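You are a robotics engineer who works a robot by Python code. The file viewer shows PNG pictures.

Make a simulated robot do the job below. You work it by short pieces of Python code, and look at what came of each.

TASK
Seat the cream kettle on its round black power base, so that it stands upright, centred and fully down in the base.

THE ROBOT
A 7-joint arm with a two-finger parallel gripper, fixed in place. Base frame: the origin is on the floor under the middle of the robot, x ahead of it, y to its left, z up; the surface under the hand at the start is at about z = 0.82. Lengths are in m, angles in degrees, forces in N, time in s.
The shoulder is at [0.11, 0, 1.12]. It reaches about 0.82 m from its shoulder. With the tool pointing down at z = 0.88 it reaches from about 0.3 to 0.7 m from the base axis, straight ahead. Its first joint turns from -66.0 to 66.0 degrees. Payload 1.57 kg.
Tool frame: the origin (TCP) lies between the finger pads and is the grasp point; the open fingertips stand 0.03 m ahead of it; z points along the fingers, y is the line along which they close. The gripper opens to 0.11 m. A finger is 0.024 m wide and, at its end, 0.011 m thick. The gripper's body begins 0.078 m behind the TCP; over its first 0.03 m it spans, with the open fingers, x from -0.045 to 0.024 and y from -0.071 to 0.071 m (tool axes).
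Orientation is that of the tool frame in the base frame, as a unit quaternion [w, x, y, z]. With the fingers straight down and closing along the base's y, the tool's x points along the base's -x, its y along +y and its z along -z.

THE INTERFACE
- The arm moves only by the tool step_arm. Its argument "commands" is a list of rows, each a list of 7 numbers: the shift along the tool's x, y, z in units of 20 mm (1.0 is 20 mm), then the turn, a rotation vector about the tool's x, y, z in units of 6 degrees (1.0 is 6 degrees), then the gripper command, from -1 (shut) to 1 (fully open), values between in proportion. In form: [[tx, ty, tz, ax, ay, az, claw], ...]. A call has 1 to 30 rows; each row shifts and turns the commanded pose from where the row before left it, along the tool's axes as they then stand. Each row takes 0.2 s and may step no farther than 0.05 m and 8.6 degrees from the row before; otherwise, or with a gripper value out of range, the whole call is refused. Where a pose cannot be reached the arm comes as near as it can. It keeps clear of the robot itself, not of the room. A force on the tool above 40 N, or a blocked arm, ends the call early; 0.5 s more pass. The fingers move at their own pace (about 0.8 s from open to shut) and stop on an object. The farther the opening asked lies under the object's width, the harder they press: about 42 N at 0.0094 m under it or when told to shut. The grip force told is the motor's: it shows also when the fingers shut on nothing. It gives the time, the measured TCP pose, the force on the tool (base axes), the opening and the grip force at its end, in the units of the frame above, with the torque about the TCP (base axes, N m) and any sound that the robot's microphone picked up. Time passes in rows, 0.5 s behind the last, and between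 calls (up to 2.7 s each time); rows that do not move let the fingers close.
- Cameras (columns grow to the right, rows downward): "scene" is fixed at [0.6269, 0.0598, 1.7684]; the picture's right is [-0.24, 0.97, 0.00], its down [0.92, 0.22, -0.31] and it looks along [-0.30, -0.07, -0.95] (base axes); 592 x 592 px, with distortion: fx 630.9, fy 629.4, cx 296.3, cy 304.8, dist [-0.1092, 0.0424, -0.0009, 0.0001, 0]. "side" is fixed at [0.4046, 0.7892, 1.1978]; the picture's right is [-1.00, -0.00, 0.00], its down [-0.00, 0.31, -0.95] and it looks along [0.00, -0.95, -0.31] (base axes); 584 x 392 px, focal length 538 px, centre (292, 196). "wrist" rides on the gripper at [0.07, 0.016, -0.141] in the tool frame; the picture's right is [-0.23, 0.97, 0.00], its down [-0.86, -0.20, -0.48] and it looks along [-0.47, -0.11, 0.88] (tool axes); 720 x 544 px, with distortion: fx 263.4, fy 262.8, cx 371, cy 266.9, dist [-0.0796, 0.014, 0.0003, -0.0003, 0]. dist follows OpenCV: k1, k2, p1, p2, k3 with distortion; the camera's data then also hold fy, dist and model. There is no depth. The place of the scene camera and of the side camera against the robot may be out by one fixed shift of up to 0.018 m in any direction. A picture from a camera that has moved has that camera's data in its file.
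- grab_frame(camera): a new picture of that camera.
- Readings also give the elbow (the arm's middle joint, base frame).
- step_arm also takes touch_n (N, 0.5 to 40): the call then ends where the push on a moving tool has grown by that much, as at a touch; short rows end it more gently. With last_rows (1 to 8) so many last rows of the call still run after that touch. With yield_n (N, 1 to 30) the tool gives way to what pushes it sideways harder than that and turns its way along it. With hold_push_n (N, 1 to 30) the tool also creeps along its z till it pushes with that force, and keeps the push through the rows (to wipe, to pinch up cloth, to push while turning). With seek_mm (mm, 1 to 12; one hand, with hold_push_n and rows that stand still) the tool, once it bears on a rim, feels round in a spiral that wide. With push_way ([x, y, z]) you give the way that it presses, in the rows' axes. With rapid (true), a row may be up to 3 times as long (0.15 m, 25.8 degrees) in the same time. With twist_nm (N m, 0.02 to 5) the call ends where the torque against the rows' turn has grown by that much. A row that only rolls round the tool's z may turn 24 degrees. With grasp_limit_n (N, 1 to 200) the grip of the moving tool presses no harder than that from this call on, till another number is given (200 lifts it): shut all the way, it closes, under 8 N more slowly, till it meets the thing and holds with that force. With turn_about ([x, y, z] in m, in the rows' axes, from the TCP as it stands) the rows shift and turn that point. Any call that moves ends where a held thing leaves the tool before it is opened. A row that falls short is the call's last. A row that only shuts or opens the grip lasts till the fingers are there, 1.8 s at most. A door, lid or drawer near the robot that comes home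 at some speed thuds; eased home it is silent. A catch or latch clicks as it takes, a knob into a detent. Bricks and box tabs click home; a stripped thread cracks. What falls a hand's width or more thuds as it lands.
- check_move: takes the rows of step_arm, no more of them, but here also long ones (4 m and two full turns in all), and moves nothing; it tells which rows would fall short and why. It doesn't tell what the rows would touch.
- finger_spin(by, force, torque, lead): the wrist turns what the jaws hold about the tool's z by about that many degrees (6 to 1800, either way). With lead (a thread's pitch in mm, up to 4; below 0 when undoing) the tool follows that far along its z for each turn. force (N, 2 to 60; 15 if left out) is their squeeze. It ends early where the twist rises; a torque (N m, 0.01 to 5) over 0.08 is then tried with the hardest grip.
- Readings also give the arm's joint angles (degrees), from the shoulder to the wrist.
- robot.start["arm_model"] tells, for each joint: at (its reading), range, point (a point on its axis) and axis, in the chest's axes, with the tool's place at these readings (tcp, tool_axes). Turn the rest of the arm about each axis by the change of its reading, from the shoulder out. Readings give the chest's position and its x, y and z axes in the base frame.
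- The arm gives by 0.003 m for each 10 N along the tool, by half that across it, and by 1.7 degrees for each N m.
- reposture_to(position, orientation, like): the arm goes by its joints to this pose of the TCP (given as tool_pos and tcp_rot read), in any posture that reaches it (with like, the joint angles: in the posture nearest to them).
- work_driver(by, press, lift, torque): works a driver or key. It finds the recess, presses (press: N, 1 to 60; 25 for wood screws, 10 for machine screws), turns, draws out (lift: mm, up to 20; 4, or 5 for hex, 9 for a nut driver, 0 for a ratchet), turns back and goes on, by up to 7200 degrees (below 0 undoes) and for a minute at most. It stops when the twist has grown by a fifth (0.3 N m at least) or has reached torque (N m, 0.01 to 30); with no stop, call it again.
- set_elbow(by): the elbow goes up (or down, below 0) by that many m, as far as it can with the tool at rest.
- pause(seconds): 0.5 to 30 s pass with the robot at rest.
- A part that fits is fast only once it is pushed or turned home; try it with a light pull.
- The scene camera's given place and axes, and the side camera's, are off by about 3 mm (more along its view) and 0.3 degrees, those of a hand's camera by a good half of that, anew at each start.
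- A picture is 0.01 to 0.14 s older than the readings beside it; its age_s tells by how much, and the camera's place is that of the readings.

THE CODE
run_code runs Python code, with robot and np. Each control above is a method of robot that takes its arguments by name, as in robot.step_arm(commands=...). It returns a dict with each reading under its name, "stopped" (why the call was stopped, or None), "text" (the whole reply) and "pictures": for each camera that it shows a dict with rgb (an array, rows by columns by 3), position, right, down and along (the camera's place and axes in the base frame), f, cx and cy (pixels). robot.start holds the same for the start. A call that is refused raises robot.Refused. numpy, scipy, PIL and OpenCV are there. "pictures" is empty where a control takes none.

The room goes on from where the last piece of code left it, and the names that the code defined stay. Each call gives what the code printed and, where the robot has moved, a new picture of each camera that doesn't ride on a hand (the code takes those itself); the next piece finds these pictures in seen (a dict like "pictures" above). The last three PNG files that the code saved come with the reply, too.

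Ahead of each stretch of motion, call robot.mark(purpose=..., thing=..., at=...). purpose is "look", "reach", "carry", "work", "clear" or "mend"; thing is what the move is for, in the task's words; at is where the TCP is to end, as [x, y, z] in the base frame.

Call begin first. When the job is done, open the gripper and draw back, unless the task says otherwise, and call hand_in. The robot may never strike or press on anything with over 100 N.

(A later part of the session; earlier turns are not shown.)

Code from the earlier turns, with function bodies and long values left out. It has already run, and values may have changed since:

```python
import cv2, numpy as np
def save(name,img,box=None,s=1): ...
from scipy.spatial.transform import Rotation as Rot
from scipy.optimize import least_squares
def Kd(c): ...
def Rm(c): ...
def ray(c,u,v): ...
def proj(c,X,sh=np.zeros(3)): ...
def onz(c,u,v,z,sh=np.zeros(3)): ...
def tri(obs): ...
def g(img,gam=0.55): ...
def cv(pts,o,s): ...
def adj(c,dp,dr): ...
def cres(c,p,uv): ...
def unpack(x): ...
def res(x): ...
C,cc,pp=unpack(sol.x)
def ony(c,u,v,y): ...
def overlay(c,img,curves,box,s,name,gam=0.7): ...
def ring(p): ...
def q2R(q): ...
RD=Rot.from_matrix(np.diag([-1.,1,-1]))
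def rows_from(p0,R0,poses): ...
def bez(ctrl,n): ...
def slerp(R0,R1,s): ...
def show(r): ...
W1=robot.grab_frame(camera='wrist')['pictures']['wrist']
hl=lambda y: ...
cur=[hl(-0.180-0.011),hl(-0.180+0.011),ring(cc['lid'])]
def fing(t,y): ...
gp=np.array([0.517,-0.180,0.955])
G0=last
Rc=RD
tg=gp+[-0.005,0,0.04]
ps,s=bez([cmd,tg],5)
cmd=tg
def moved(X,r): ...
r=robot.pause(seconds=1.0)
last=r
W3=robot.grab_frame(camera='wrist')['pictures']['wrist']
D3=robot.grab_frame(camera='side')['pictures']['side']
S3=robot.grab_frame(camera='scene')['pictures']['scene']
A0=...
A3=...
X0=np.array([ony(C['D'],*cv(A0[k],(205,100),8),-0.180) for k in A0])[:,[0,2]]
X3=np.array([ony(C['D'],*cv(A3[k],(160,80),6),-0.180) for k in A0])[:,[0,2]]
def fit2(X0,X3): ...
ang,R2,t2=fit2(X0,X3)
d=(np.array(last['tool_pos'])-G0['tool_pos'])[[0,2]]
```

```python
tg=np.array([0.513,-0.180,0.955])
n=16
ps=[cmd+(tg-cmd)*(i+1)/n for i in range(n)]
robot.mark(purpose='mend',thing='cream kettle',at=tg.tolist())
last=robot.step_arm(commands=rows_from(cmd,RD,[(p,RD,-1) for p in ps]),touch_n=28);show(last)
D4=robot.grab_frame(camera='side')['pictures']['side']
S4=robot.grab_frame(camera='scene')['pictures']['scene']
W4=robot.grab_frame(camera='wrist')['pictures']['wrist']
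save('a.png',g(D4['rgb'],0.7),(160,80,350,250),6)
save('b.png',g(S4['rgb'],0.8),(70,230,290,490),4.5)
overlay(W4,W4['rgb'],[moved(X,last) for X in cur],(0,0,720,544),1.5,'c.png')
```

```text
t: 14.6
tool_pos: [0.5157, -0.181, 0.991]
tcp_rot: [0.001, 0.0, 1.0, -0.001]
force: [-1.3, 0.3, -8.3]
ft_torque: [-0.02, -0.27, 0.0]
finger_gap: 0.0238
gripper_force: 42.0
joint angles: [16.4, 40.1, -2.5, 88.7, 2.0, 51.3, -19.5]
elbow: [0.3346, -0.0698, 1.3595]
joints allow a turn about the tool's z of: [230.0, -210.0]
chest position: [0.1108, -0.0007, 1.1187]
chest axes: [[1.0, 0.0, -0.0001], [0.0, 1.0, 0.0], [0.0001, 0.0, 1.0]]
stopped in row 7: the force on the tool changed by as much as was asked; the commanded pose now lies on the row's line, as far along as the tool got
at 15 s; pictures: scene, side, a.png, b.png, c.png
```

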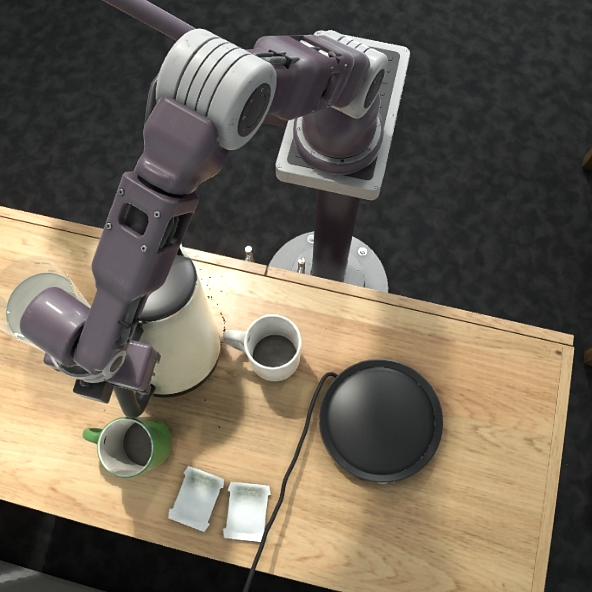

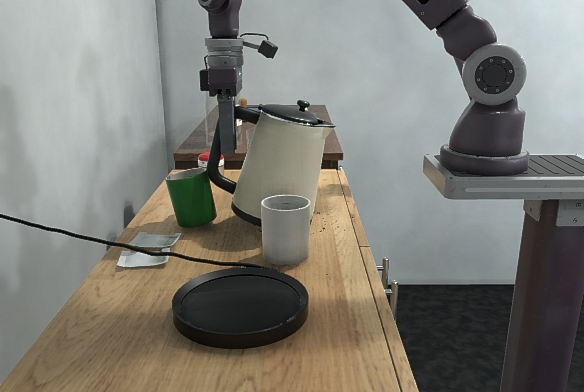

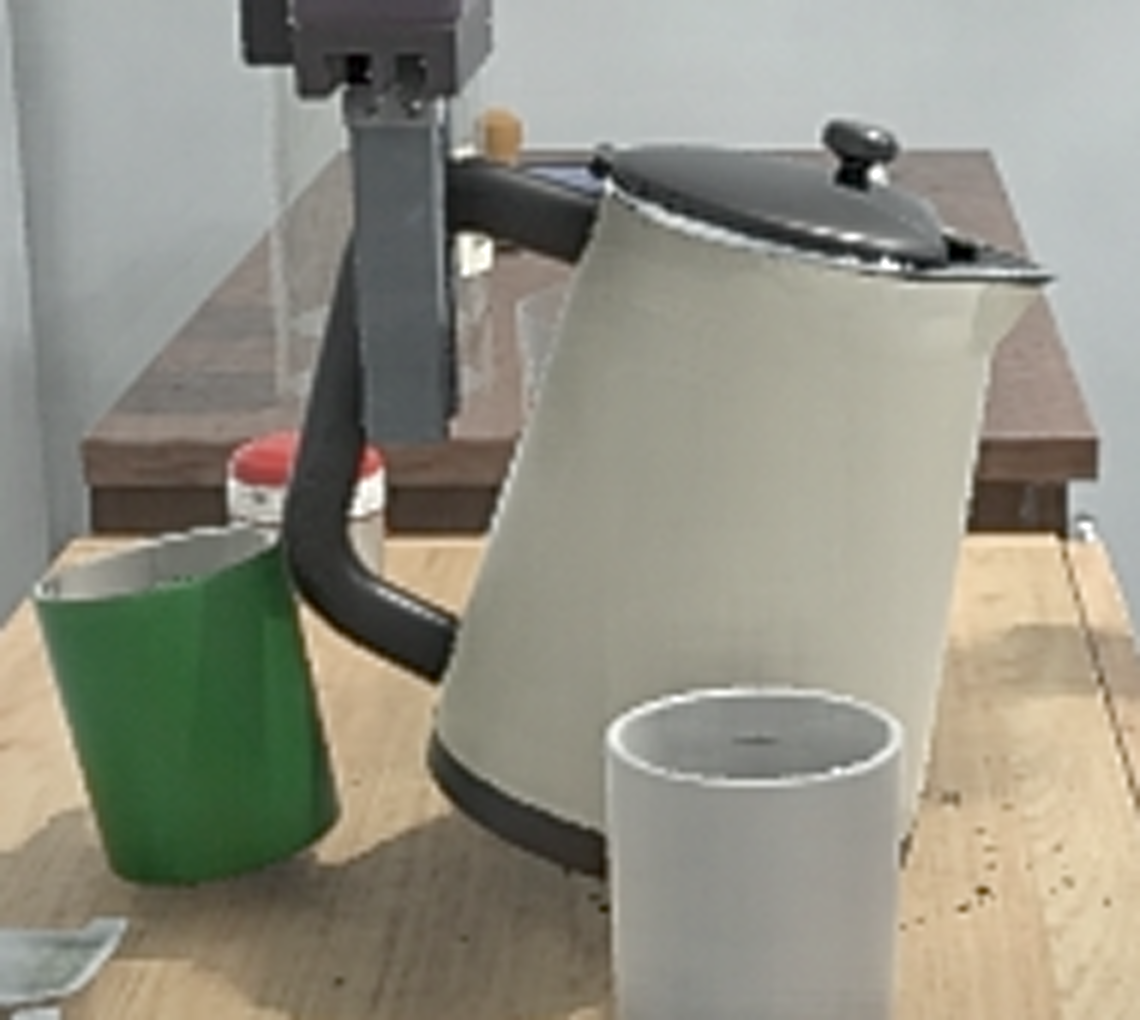

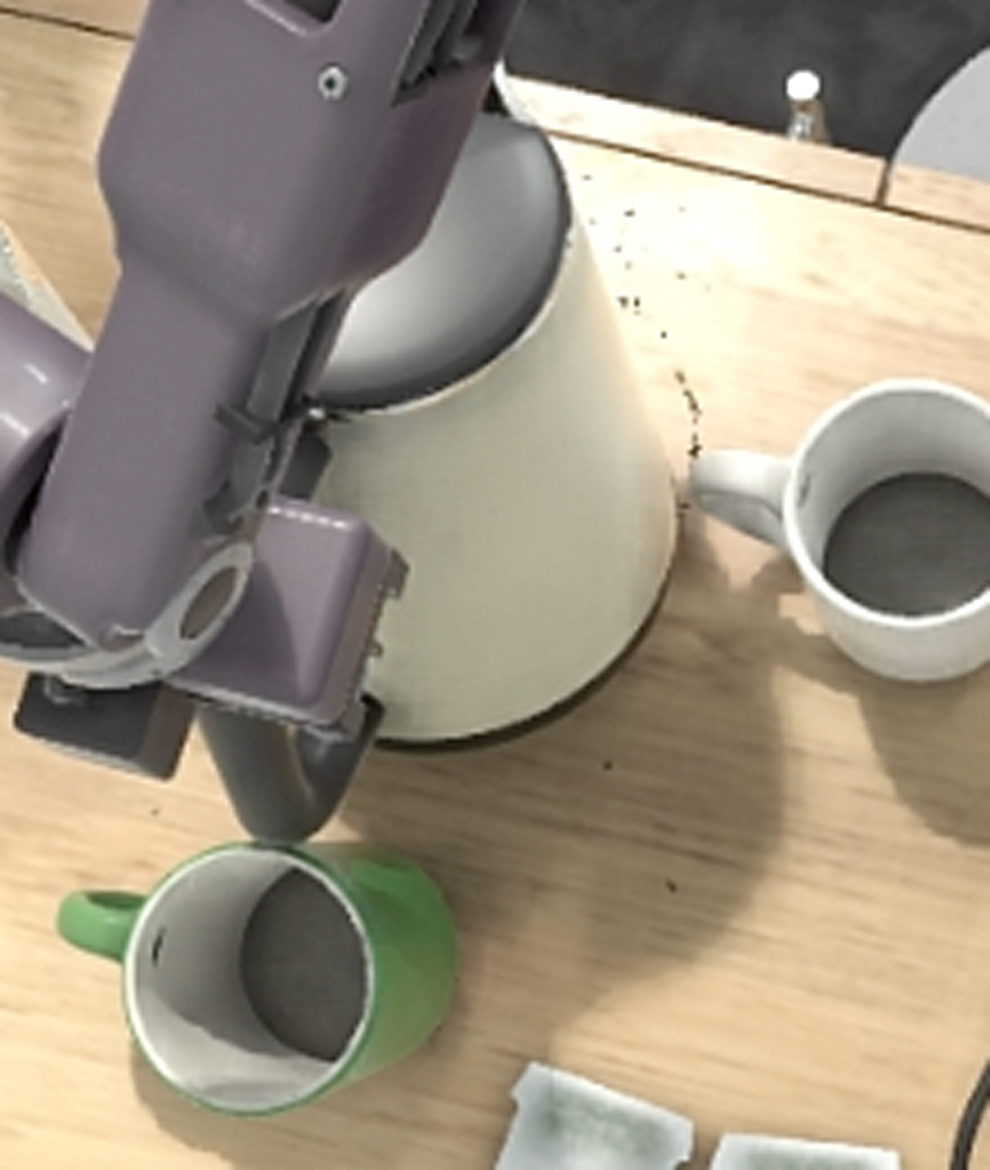

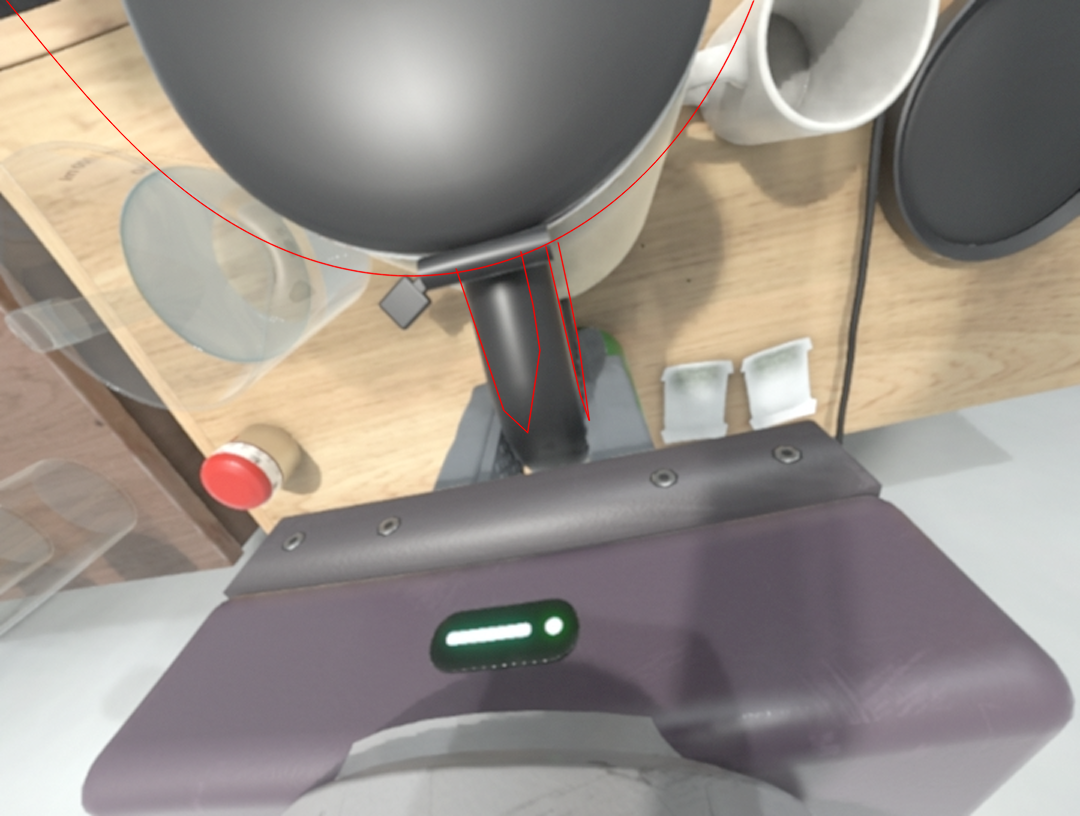

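```python
p0=np.array(last['tool_pos']);R0=q2R(last['tcp_rot'])
pin_t=np.array([0.0095,0,-0.037])   # pinch point in tool frame
pin0=p0+R0.apply(pin_t);print(pin0)
def hand(pin,pitch,yaw=0,roll=0):
    R=Rot.from_euler('z',yaw,degrees=True)*Rot.from_euler('x',roll,degrees=True)*Rot.from_euler('y',pitch,degrees=True)*RD
    return (np.array(pin)-R.apply(pin_t),R,-1)
AM=robot.start['arm_model'];chest=np.array(robot.start['chest position'])
def fk(q):
    R=np.eye(3);t=np.zeros(3);pts=[]
    for i in range(7):
        a=np.array(AM['axis'][i]);p=np.array(AM['point'][i]);pts.append(R@p+t+chest)
        Ri=Rot.from_rotvec(a/np.linalg.norm(a)*np.radians(q[i]-AM['at'][i])).as_matrix()
        t=R@(p-Ri@p)+t;R=R@Ri
    return R@np.array(AM['tcp'])+t+chest,Rot.from_matrix(R@np.array(AM['tool_axes']).T),pts
lo,hi=np.array(AM['range']).T
def ik(p,R,q0):
    def f(q):
        a,b,_=fk(q);return np.r_[(a-p)*1000,np.degrees((b*R.inv()).as_rotvec())*5,(q-q0)*0.02]
    s=least_squares(f,np.clip(q0,lo+.1,hi-.1),bounds=(lo,hi));return s.x,np.linalg.norm(s.fun[:6])
q=np.array(last['joint angles'])
def pinat(cx,cy,zb,yaw): return np.array([cx+0.108*np.cos(np.radians(yaw)),cy+0.108*np.sin(np.radians(yaw)),zb+0.166])
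way=[hand(pin0,20),hand(pin0+[-0.008,0,0.004],38),hand(pinat(0.385,-0.17,0.945,-3),38,-3),hand(pinat(0.40,-0.02,0.95,-20),38,-20),hand(pinat(0.466,0.154,0.93,-45),38,-45),hand(pinat(0.466,0.154,0.835,-45),38,-45)]
for p,R,_ in way:
    q,e=ik(p,R,q);print(p,np.round(q),round(e,2),fk(q)[2][5])
print(robot.check_move(commands=rows_from(p0,R0,way))['text'])
```

```text
[ 0.5061 -0.1809  1.028 ]
[ 0.5024 -0.1809  0.99  ] [ 14.  51.  -3.  69.  -4.  79. -15.] 0.01 [ 0.5834 -0.1809  1.2127]
[ 0.4828 -0.1809  0.997 ] [ 14.  62.  -2.  52.  -8. 103. -14.] 0.01 [ 0.6287 -0.1809  1.1838]
[ 0.4776 -0.1749  1.076 ] [ 15.  57.   1.  46.  -8. 115. -12.] 0.85 [ 0.6224 -0.1821  1.2627]
[ 0.4871 -0.0517  1.081 ] [  6.  51.   1.  52.   9. 113.  15.] 0.0 [ 0.6242 -0.1016  1.2678]
[0.5316 0.0884 1.061 ] [ -2.  53.   2.  51.  27. 102.  48.] 0.0 [ 0.6347 -0.0147  1.2478]
[0.5316 0.0884 0.966 ] [-3. 60.  1. 58. 27. 89. 41.] 0.0 [ 0.6347 -0.0147  1.1528]
would fall short: row 3, 4 (row 3: joint 6 at its end (1 is at the shoulder); short by 0.007 m and 1.0 degrees; another posture of the arm reaches the last pose)
at 15 s; pictures: scene, side
```

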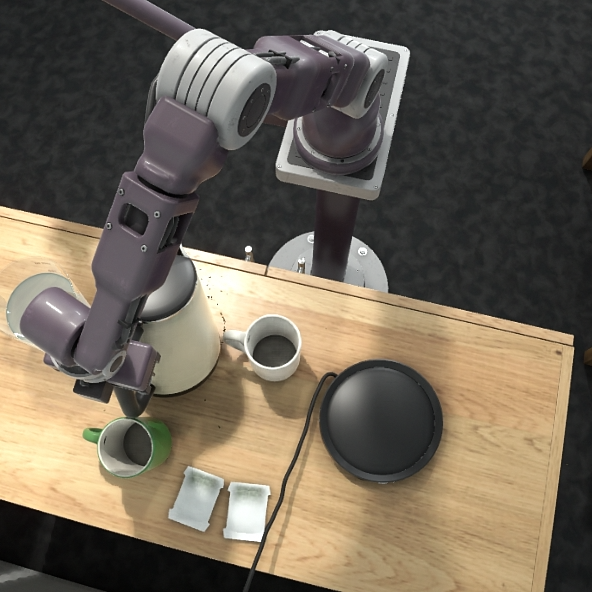

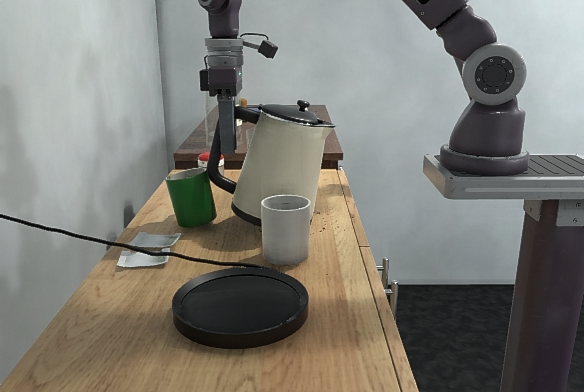

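```python
n=13
pin1=pin0+[-0.005,0,0.0035]
ss=(1-np.cos(np.pi*np.arange(1,n+1)/n))/2
poses=[hand(pin0+(pin1-pin0)*min(1,s*1.5),26*s) for s in ss]
robot.mark(purpose='mend',thing='cream kettle',at=poses[-1][0].tolist())
last=robot.step_arm(commands=rows_from(p0,R0,poses));show(last)
cmd,Rc=poses[-1][:2];print(cmd)
def pics():
    return [robot.grab_frame(camera=c)['pictures'][c] for c in ['side','scene','wrist']]
D5,S5,W5=pics()
save('a.png',g(D5['rgb'],0.7),(150,60,350,250),6)
save('b.png',g(S5['rgb'],0.8),(50,230,290,490),4.5)
save('c.png',g(W5['rgb'],0.7),None,1.5)
```

```text
t: 17.5
tool_pos: [0.4953, -0.1805, 0.9977]
tcp_rot: [-0.229, 0.002, 0.973, 0.001]
force: [4.0, -0.3, -2.9]
ft_torque: [-0.05, -0.08, 0.03]
finger_gap: 0.0238
gripper_force: 42.5
joint angles: [14.4, 54.9, -1.8, 62.0, -5.3, 88.7, -14.3]
elbow: [0.3899, -0.0721, 1.2916]
joints allow a turn about the tool's z of: [210.0, -200.0]
chest position: [0.1108, -0.0007, 1.1187]
chest axes: [[1.0, 0.0, -0.0001], [0.0, 1.0, 0.0], [0.0001, 0.0, 1.0]]
[ 0.4934 -0.1809  0.9941]
at 18 s; pictures: scene, side, a.png, b.png, c.png
```

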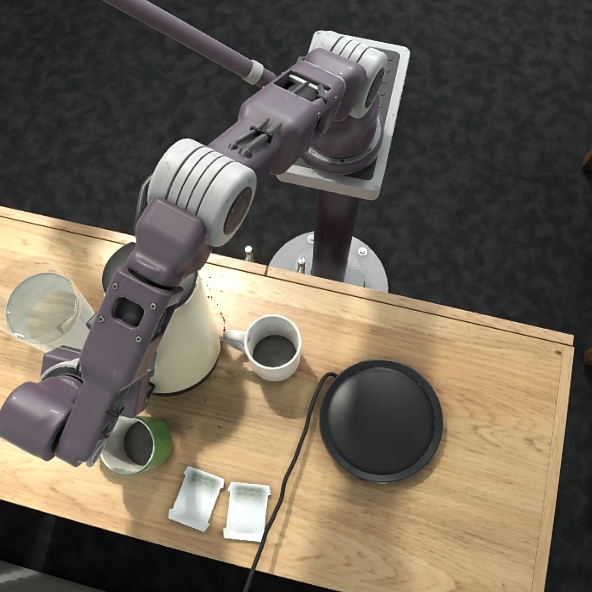

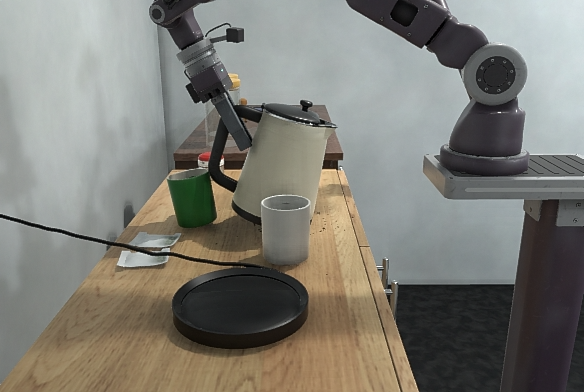

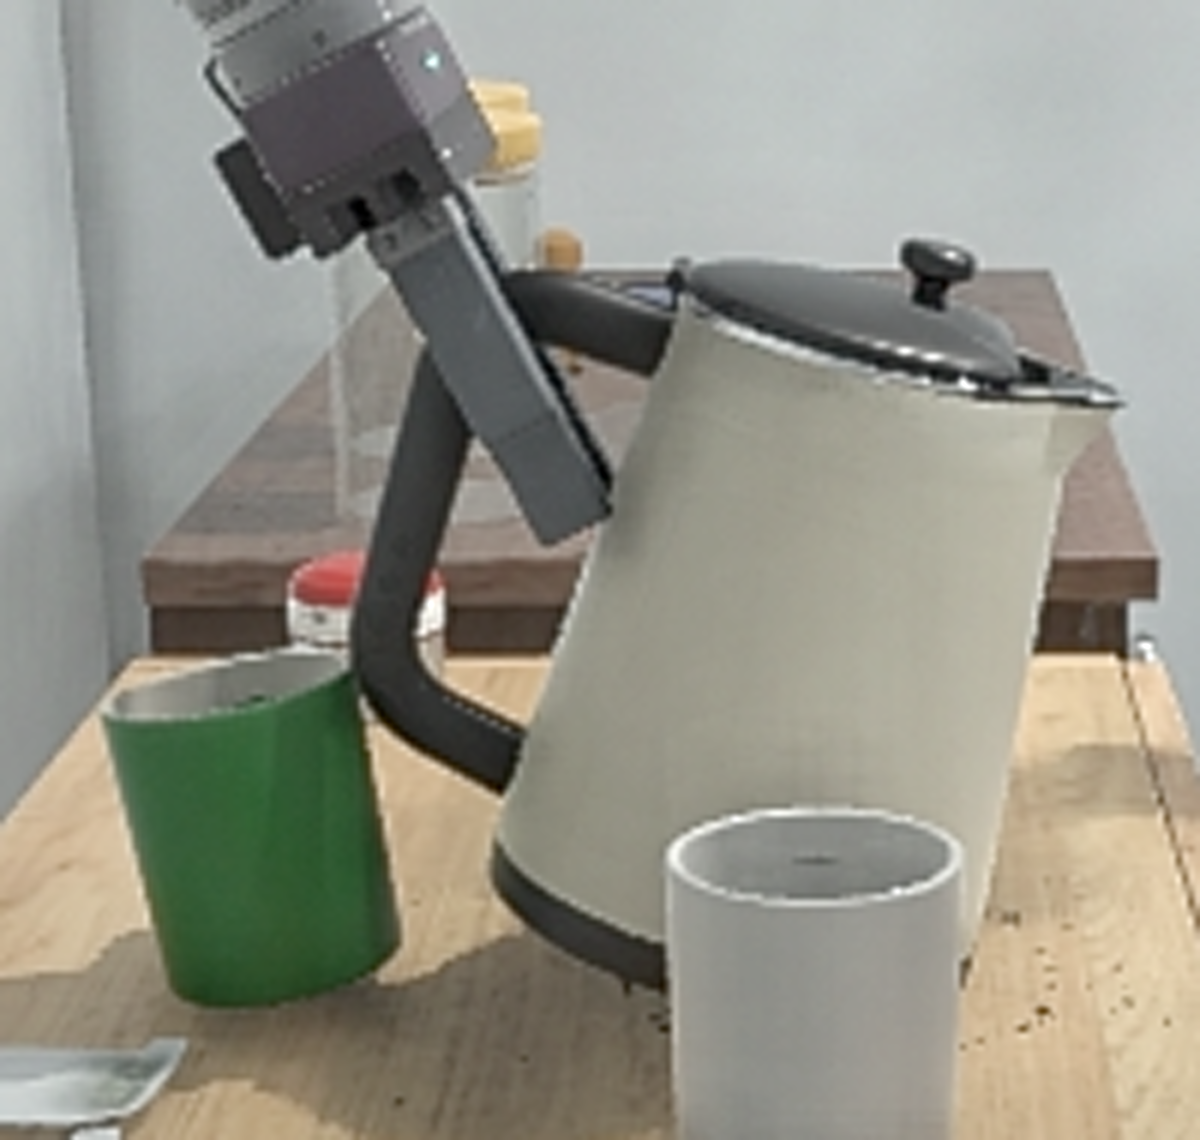

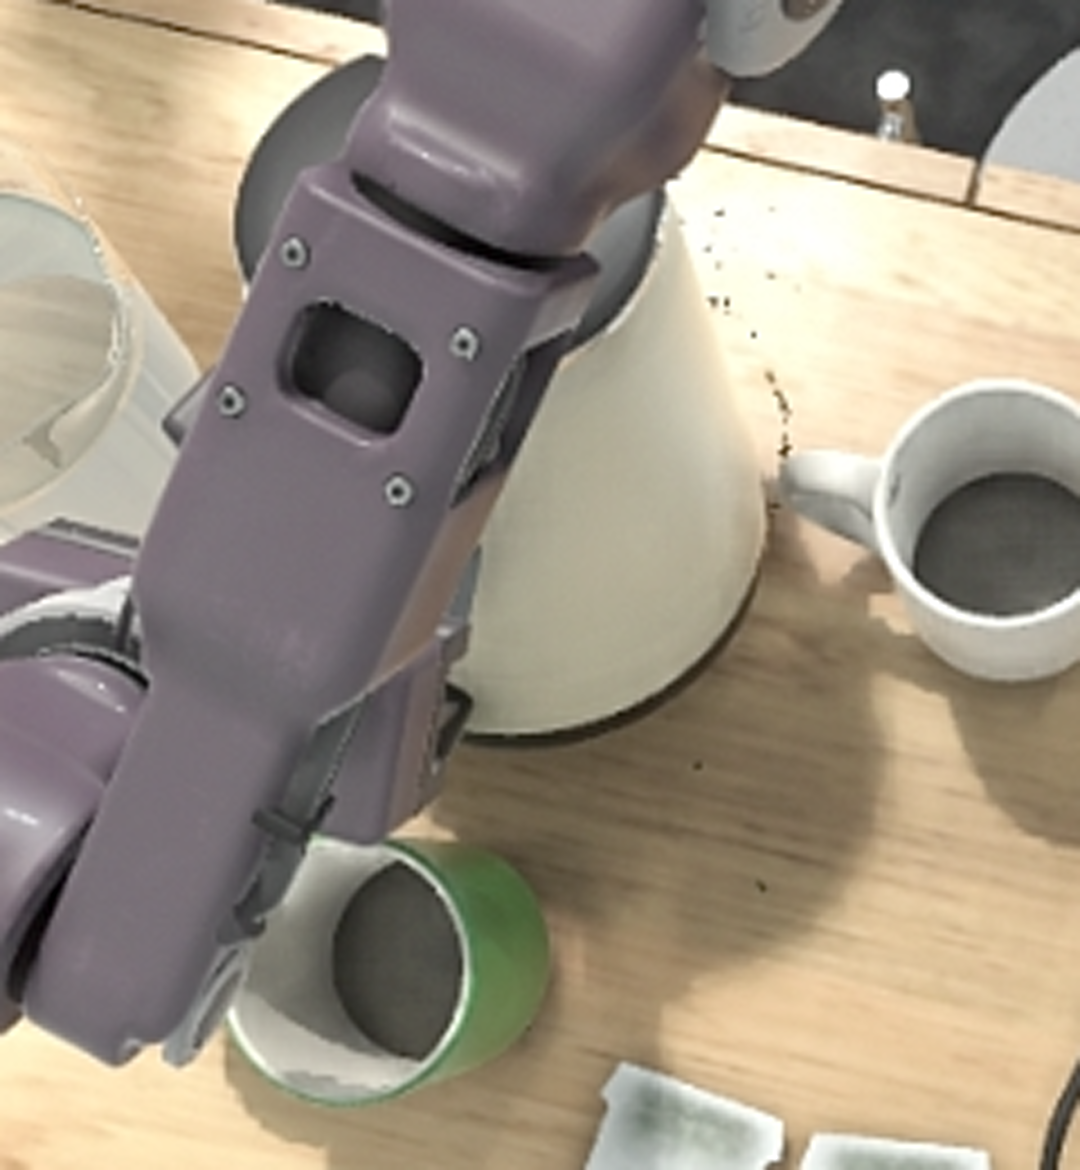

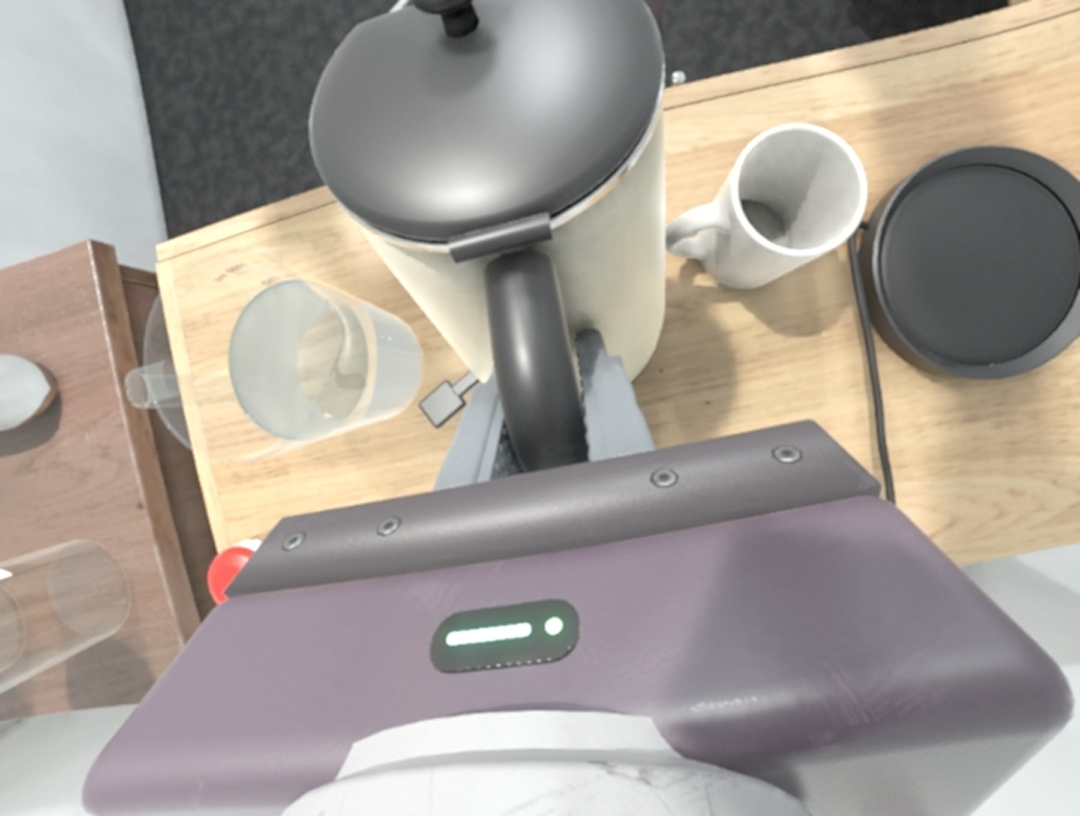

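```python
n=12
pin2=pin1+[-0.003,0,0.004]
ss=(1-np.cos(np.pi*np.arange(1,n+1)/n))/2
poses=[hand(pin1+(pin2-pin1)*min(1,s*4),26+16*s) for s in ss]
robot.mark(purpose='mend',thing='cream kettle',at=poses[-1][0].tolist())
last=robot.step_arm(commands=rows_from(cmd,Rc,poses));show(last)
cmd,Rc=poses[-1][:2];print(cmd)
D6,S6,W6=pics()
save('a.png',g(D6['rgb'],0.7),(150,60,350,250),6)
save('b.png',g(S6['rgb'],0.8),(50,210,290,490),4)
save('c.png',g(W6['rgb'],0.7),None,1.5)
```

```text
t: 21.4
tool_pos: [0.4806, -0.1809, 1.0014]
tcp_rot: [-0.361, 0.001, 0.933, 0.003]
force: [0.6, 0.4, -13.3]
ft_torque: [0.0, -1.04, -0.01]
finger_gap: 0.0238
gripper_force: 42.1
joint angles: [14.1, 66.4, -0.4, 44.4, -9.6, 110.5, -14.2]
elbow: [0.421, -0.0762, 1.2291]
joints allow a turn about the tool's z of: [200.0, -180.0]
chest position: [0.1108, -0.0008, 1.1187]
chest axes: [[1.0, 0.0, -0.0001], [0.0, 1.0, 0.0001], [0.0001, -0.0001, 1.0]]
[ 0.4804 -0.1809  1.0016]
at 21 s; pictures: scene, side, a.png, b.png, c.png
```

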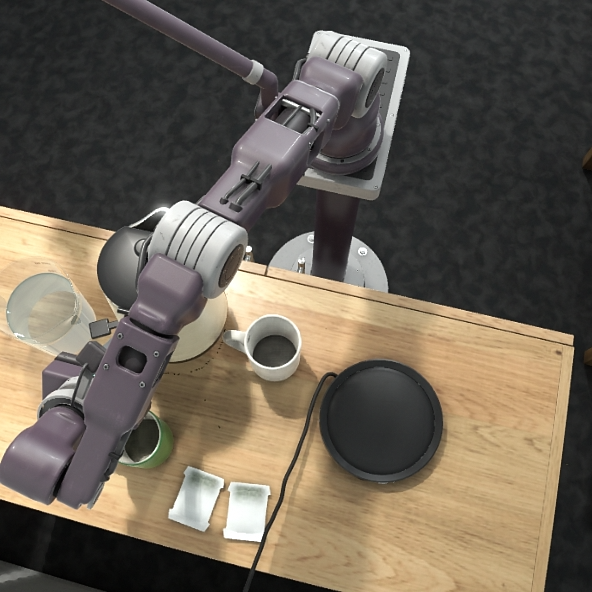

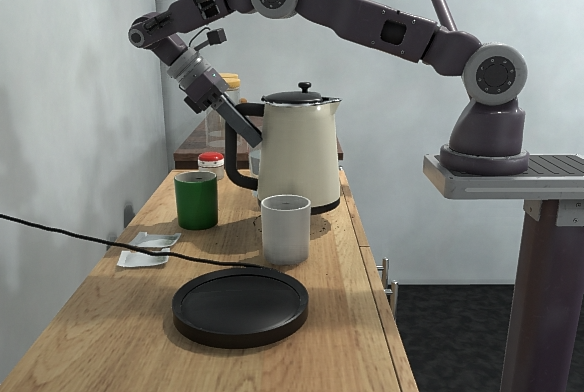

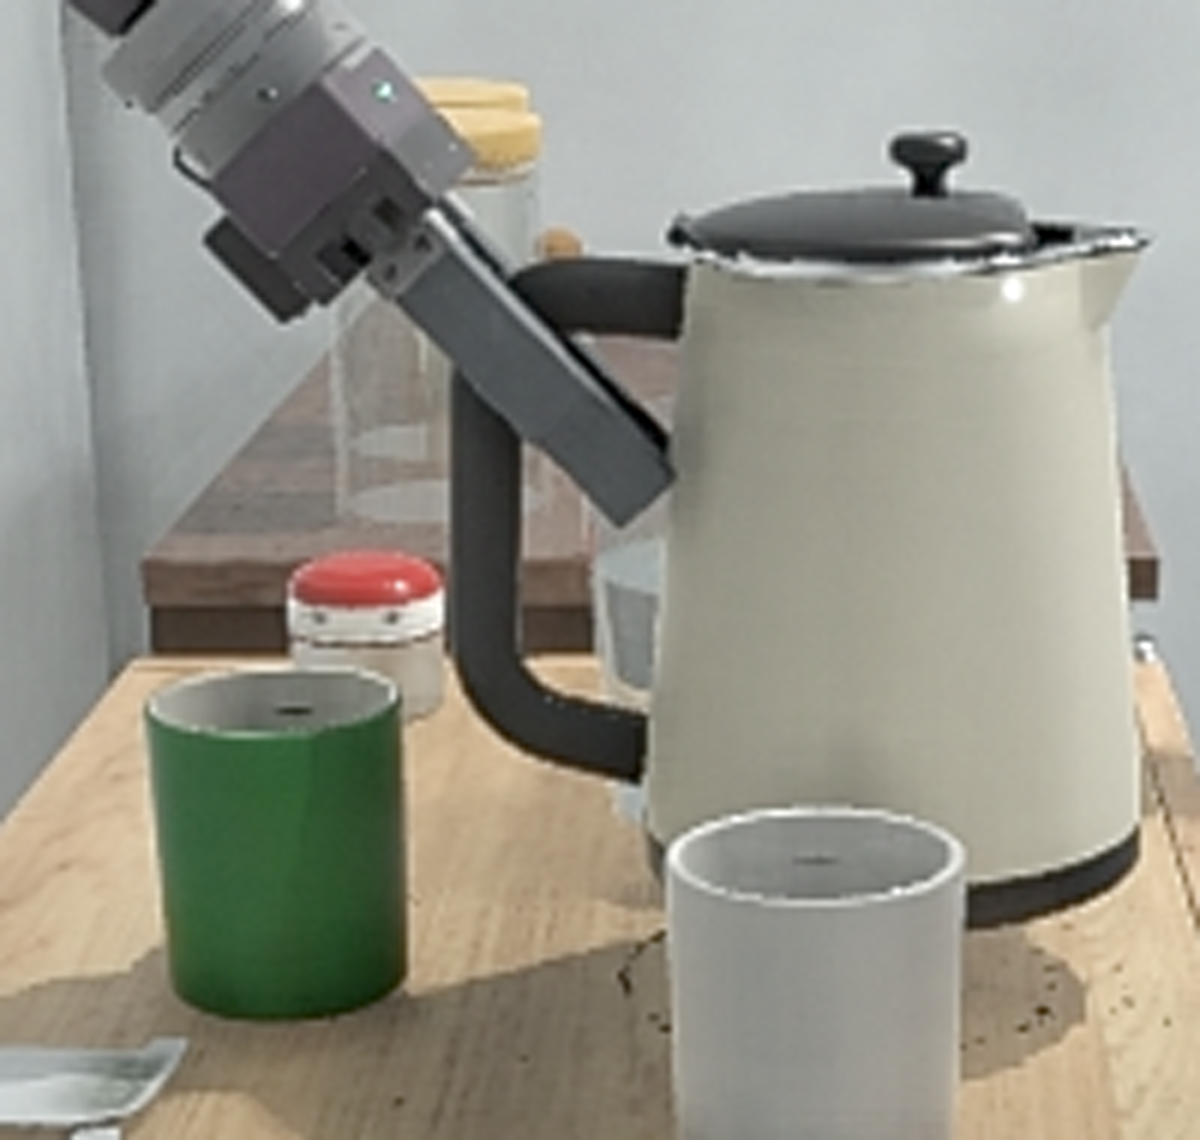

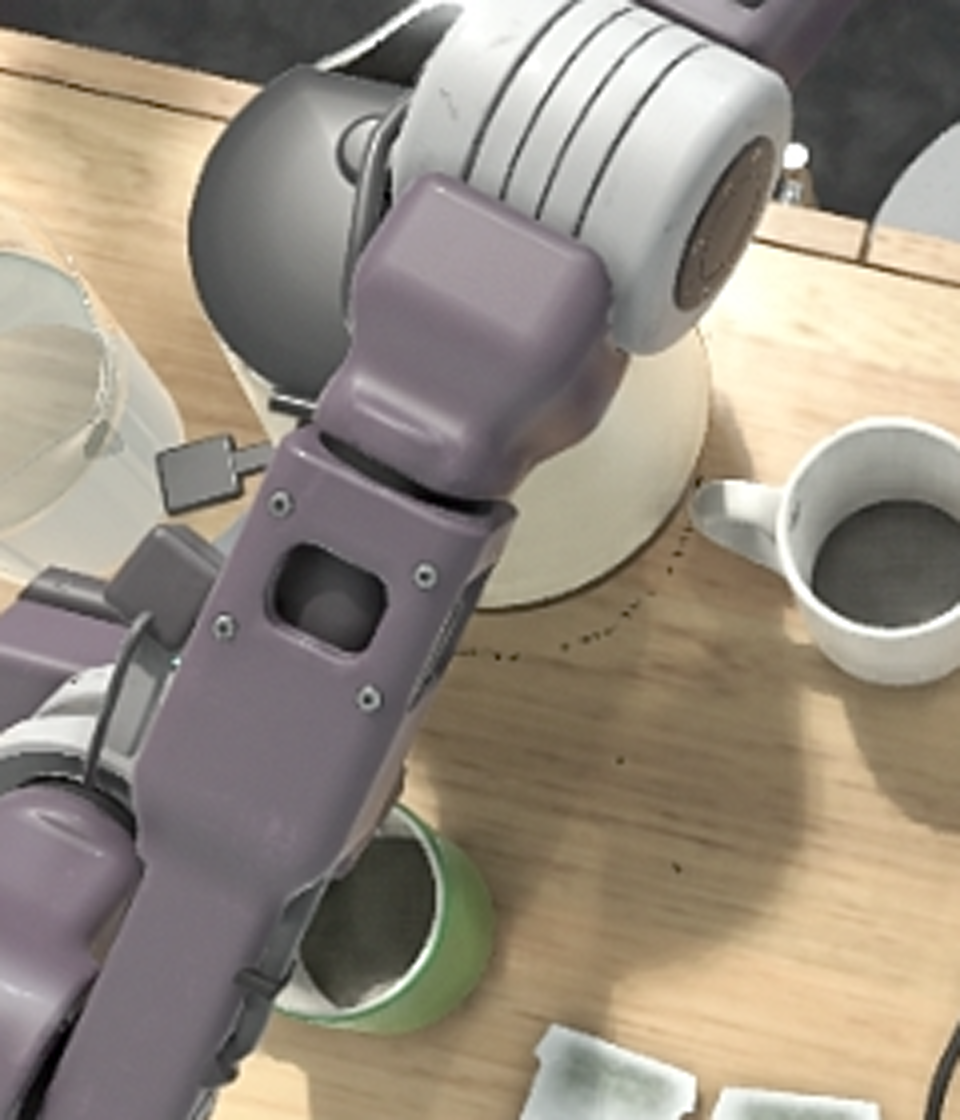

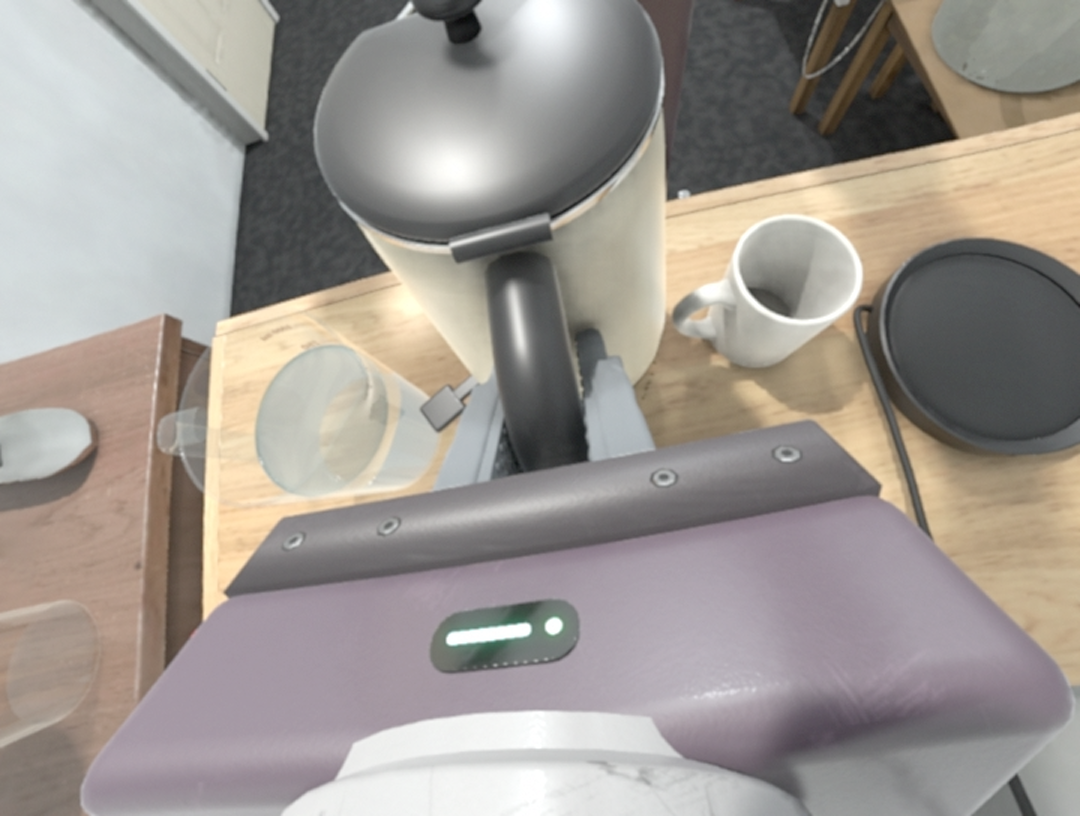

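```python
A6={'knob':(928,152),'hinge':(682,233),'spout':(1152,238),'und_a':(680,339),'low_t':(648,715),'low_b':(643,783),'band':(648,828)}
X6=np.array([ony(C['D'],*cv(A6[k],(150,60),6),-0.181) for k in A0])[:,[0,2]]
ang,R2,t2=fit2(X0,X6);print(np.degrees(ang),np.abs(X0@R2.T+t2-X6).max())
kb=R2@[0.3994,0.825]+t2;print('bottom centre',kb)
G6=last
Rk=Rot.from_euler('y',-ang);pk=np.array([kb[0],-0.1805,kb[1]])
Rt=q2R(last['tcp_rot']);pt=np.array(last['tool_pos'])
R_kt=Rk.inv()*Rt;p_kt=Rk.inv().apply(pt-pk);print(p_kt,(R_kt*RD.inv()).as_rotvec(degrees=True))
def toolfor(c,yaw,tilt=0,roll=0):
    Rk=Rot.from_euler('ZXY',[yaw,roll,tilt],degrees=True)
    return (np.array(c)+Rk.apply(p_kt),Rk*R_kt,-1)
# cord
sp=np.array([(278,268),(240,265),(215,263),(190,258),(165,254),(135,248),(100,241),(60,231),(30,224),(0,215)],float)
for uv in [(322,378),(312,402),(305,435),(295,463),(283,490),(270,528),(258,555)]:
    best=None
    for z in np.arange(0.82,0.95,0.001):
        X=onz(C['S'],*uv,z);u,v=proj(C['D'],X)[0];e=abs(np.interp(u,sp[::-1,0],sp[::-1,1])-v)
        if best is None or e<best[0]:best=(e,X)
    print('cord',best[1])
print('switch',tri([(C['S'],*cv((135,680),(80,220),5.5)),(W1,*cv((252,285),(200,60),3))]))
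for yaw in [-30,-45,-60,-75,-90]:
    p,R,_=toolfor([0.466,0.154,0.835],yaw);q,e=ik(p,R,np.array(last['joint angles']));print(yaw,np.round(q),round(e,2))
    p,R,_=toolfor([0.466,0.154,0.93],yaw);q,e=ik(p,R,q);print('   ',np.round(q),round(e,2))
for yaw in [20,10,0,-15]:
  for tilt in [0,-4,-7]:
    p,R,_=toolfor([0.385,-0.17,0.945],yaw,tilt);q,e=ik(p,R,np.array(last['joint angles']));print(yaw,tilt,np.round(q),round(e,2))
```

```text
-0.643533905220796 0.0010357957733231338
bottom centre [0.3864 0.8658]
[ 0.0926 -0.0004  0.1367] [ 0.352  41.6616 -0.1151]
cord [0.4273 0.0566 0.84  ]
cord [0.4659 0.0504 0.84  ]
cord [0.5159 0.0517 0.845 ]
cord [0.5586 0.0473 0.852 ]
cord [0.599 0.04  0.856]
cord [0.6528 0.0353 0.865 ]
cord [0.6906 0.0285 0.87  ]
switch (array([ 0.4557, -0.2774,  0.8455]), [array([-0.6, -0.1]), array([ 0.7, -0.4])])
-30 [ -4.  72.  13.  30.  15. 109.  43.] 0.02
    [  7.  67.  60.  35. -16. 115.  63.] 7.88
-45 [-0. 62.  4. 55. 27. 93. 42.] 0.01
    [ -0.  55.   5.  47.  27. 106.  50.] 0.0
-60 [ 2. 54. -3. 73. 36. 81. 41.] 0.01
    [ 2. 45. -3. 68. 36. 93. 50.] 0.0
-75 [ 3. 47. -8. 90. 47. 71. 39.] 0.01
    [ 1. 37. -9. 85. 43. 82. 50.] 0.0
-90 [  3.  42. -12. 105.  58.  62.  36.] 0.02
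    [ -0.  29. -15. 101.  51.  72.  50.] 0.0
20 0 [  5.  50.   1.  63. -17. 106. -23.] 0.01
20 -4 [  6.  45.   2.  69. -16. 101. -23.] 0.01
20 -7 [  8.  41.   2.  73. -15.  97. -23.] 0.01
10 0 [  9.  55.   0.  52. -13. 113. -20.] 0.0
10 -4 [ 10.  49.  -0.  60. -12. 107. -20.] 0.01
10 -7 [ 10.  45.  -0.  65. -11. 103. -20.] 0.01
0 0 [ 12.  56.  -4.  48.  -7. 115. -16.] 10.46
0 -4 [ 13.  53.  -1.  51.  -8. 113. -15.] 0.0
0 -7 [ 14.  48.  -2.  58.  -7. 107. -15.] 0.01
-15 0 [ 22.  56.   6.  48.  -7. 115.  -2.] 25.07
-15 -4 [ 23.  54.   7.  48.  -7. 115.  -2.] 8.7
-15 -7 [ 19.  52.  -3.  49.  -1. 113.  -7.] 0.0
at 21 s; pictures: none, as the robot has not moved
```

```python
from scipy.interpolate import PchipInterpolator
KF=np.array([[pk[0],pk[1],pk[2],0,-np.degrees(ang)],
[0.378,-0.178,0.92,0,-3],
[0.372,-0.135,0.949,-3,-4.5],
[0.380,-0.02,0.951,-23,-5],
[0.428,0.09,0.948,-44,-3],
[0.462,0.149,0.925,-54,-0.3],
[0.466,0.154,0.862,-55,0]])
L=np.r_[0,np.cumsum(np.linalg.norm(np.diff(KF[:,:3],axis=0),axis=1))];sp_=PchipInterpolator(L,KF)
n=28;v=np.minimum(1,np.minimum(np.arange(1,n+1),np.arange(n,0,-1))/5.);ss=np.cumsum(v)/v.sum()*L[-1]
K=sp_(ss);poses=[toolfor(k[:3],k[3],k[4]) for k in K]
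q=np.array(last['joint angles'])
mug=np.r_[ring([0.408,-0.022,0.918,0.04]),[[0.413,y,0.907] for y in np.linspace(-0.06,-0.095,8)],ring([0.581,-0.171,0.918,0.04])]
kp=np.r_[ring([0,0,0,0.079]),ring([0,0,0,0.05]),ring([0,0,0,0.02]),[[0.063,-0.11,0.016],[0.11,0,0.03],[0.135,0,0.06]]]
from scipy.spatial.distance import cdist
for k,(p,R,_) in zip(K,poses):
    q,e=ik(p,R,q);Rk_=Rot.from_euler('ZY',k[3:],degrees=True)
    J=fk(q)[2];arm=np.r_[np.linspace(J[1],J[3],20),np.linspace(J[3],J[5],20)]
    top=Rk_.apply([[-0.08,0,0.193],[-0.012,0,0.225]])+k[:3]
    print(k,np.round(q),round(e,1),round(cdist(Rk_.apply(kp)+k[:3],mug).min(),3),round(cdist(top,arm).min(),3))
rows=rows_from(pt,Rt,poses);print(np.abs(rows).max(0))
print(robot.check_move(commands=rows)['text'])
```

```text
[ 0.3857 -0.1805  0.8705  0.      0.3065] [ 14.  65.  -1.  46.  -9. 110. -14.] 0.0 0.024 0.168
[ 0.3844 -0.1804  0.8797  0.     -0.343 ] [ 14.  63.  -1.  48.  -9. 109. -15.] 0.0 0.029 0.169
[ 0.3825 -0.18    0.8927  0.     -1.2423] [ 14.  60.  -1.  51.  -9. 109. -15.] 0.0 0.018 0.169
[ 0.3801 -0.1792  0.9079  0.     -2.2641] [ 14.  57.  -2.  53.  -9. 108. -15.] 0.0 0.012 0.168
[ 0.3773 -0.177   0.9235 -0.0384 -3.1895] [ 14.  54.  -2.  55.  -8. 108. -15.] 0.0 0.021 0.165
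[ 0.3743 -0.1632  0.9379 -0.8775 -3.9116] [ 13.  50.  -2.  58.  -7. 109. -14.] 0.0 0.033 0.157
[ 0.3722 -0.1424  0.9478 -2.3748 -4.4051] [ 11.  48.  -2.  60.  -5. 109. -11.] 0.0 0.032 0.146
[ 0.3721 -0.1237  0.9494 -4.2241 -4.5972] [ 10.  47.  -2.  62.  -3. 108.  -8.] 0.0 0.031 0.133
[ 0.3728 -0.1044  0.95   -7.0343 -4.734 ] [  9.  46.  -3.  63.  -0. 108.  -4.] 0.0 0.031 0.12
[  0.3739  -0.0842   0.9505 -10.5809  -4.8439] [  8.  45.  -3.  63.   3. 108.  -0.] 0.0 0.031 0.109
[  0.3755  -0.0636   0.9508 -14.5381  -4.9257] [  7.  45.  -3.  64.   6. 108.   4.] 0.0 0.031 0.103
[  0.3774  -0.0431   0.9509 -18.58    -4.978 ] [  6.  44.  -4.  65.   9. 107.   9.] 0.0 0.032 0.104
[  0.3796  -0.0234   0.951  -22.3809  -4.9995] [  5.  43.  -4.  66.  11. 106.  13.] 0.0 0.032 0.112
[  0.383   -0.0044   0.9509 -25.9018  -4.9443] [  4.  42.  -5.  67.  14. 106.  16.] 0.0 0.032 0.124
[  0.3893   0.0144   0.9507 -29.5019  -4.7446] [  4.  42.  -5.  67.  17. 105.  20.] 0.0 0.032 0.139
[  0.3975   0.0329   0.9503 -33.1205  -4.429 ] [  3.  43.  -5.  66.  19. 105.  25.] 0.0 0.032 0.15
[  0.4069   0.0511   0.9498 -36.6848  -4.0288] [  2.  43.  -5.  65.  22. 105.  29.] 0.0 0.032 0.163
[  0.4167   0.069    0.9491 -40.1221  -3.5751] [  2.  44.  -5.  64.  25. 104.  33.] 0.0 0.032 0.177
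[  0.4262   0.0864   0.9482 -43.3599  -3.0988] [  1.  44.  -5.  63.  27. 104.  36.] 0.0 0.031 0.19
[  0.4361   0.1052   0.946  -46.6336  -2.4601] [  1.  45.  -5.  63.  29. 102.  40.] 0.0 0.032 0.205
[  0.4478   0.1257   0.9405 -50.0864  -1.5226] [ -0.  46.  -5.  62.  32. 101.  44.] 0.0 0.041 0.216
[  0.4577   0.1424   0.9326 -52.8582  -0.6658] [-1. 48. -5. 62. 34. 99. 46.] 0.0 0.032 0.224
[  0.4624   0.1495   0.9231 -54.099   -0.2706] [-1. 49. -5. 62. 35. 97. 46.] 0.0 0.027 0.229
[  0.4643   0.1519   0.908  -54.5705  -0.1297] [-1. 50. -5. 63. 35. 95. 46.] 0.0 0.02 0.234
[  0.4653   0.1532   0.8915 -54.837   -0.0494] [-1. 51. -5. 64. 36. 93. 44.] 0.0 0.023 0.238
[  0.4658   0.1538   0.8773 -54.9577  -0.0129] [-1. 53. -5. 65. 36. 91. 43.] 0.0 0.033 0.241
[  0.466    0.154    0.8672 -54.9952  -0.0015] [-1. 54. -5. 66. 36. 90. 42.] 0.0 0.041 0.243
[  0.466   0.154   0.862 -55.     -0.   ] [-1. 54. -5. 66. 36. 89. 42.] 0.0 0.045 0.244
[0.7322 0.9327 0.632  0.4027 0.1703 0.54   1.    ]
every row is in reach
at 21 s; pictures: scene, side
```

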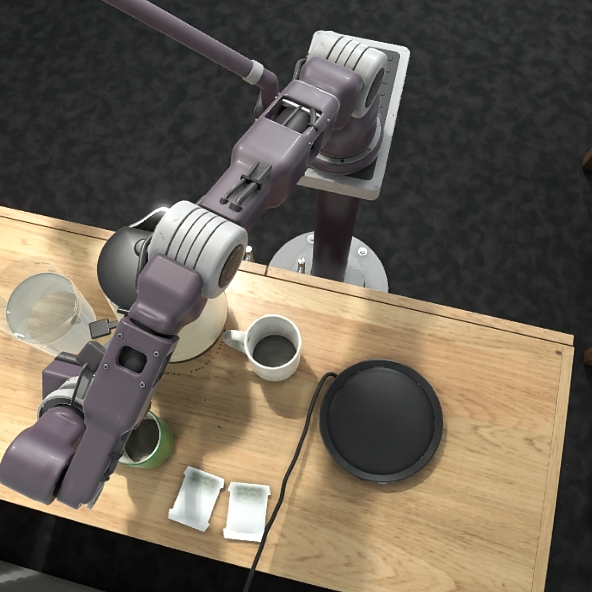

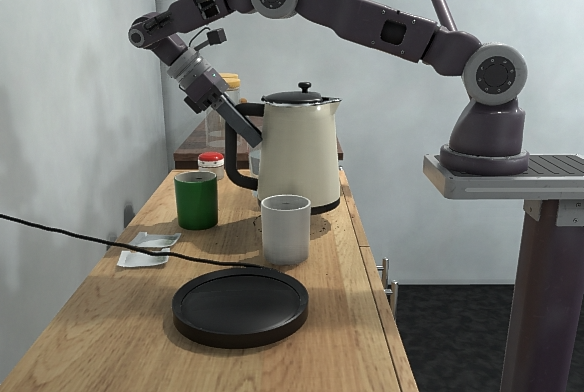

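```python
robot.mark(purpose='carry',thing='cream kettle',at=toolfor([0.466,0.154,0.835],-55)[0].tolist())
last=robot.step_arm(commands=rows);show(last)
cmd,Rc=poses[-1][:2];print(cmd)
def kpose(r):
    Rt=q2R(r['tcp_rot']);Rk=Rt*R_kt.inv();return np.array(r['tool_pos'])-Rk.apply(p_kt),Rk
pk7,Rk7=kpose(last);print(pk7,Rk7.as_euler('ZXY',degrees=True))
D7,S7,W7=pics()
def kc(p,R): return [R.apply(ring(c))+p for c in ([0,0,0,0.079],[0,0,0.0138,0.079],[0,0,0.1945,0.0594])]
overlay(C['D'],D7['rgb'],kc(pk7,Rk7)+[ring(cc['base_out'])],(140,90,340,360),4,'a.png')
overlay(C['S'],S7['rgb'],kc(pk7,Rk7)+[ring(cc['base_out'])],(260,320,490,540),5,'b.png')
save('c.png',g(W7['rgb'],0.7),None,1.5)
```

```text
t: 27.9
tool_pos: [0.5159, 0.0787, 0.9976]
tcp_rot: [-0.316, 0.433, 0.829, 0.159]
force: [-0.4, -0.3, -12.8]
ft_torque: [-0.84, -0.68, 0.03]
finger_gap: 0.0238
gripper_force: 42.3
joint angles: [-1.2, 54.2, -5.1, 65.9, 35.4, 89.7, 42.4]
elbow: [0.3964, 0.0058, 1.2957]
joints allow a turn about the tool's z of: [140.0, -290.0]
chest position: [0.1109, -0.0007, 1.1187]
chest axes: [[1.0, 0.0, -0.0002], [0.0, 1.0, 0.0], [0.0002, 0.0, 1.0]]
[0.5188 0.0779 0.9987]
[0.4613 0.1529 0.8606] [-54.7135  -0.8576  -0.226 ]
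at 28 s; pictures: scene, side, a.png, b.png, c.png
```

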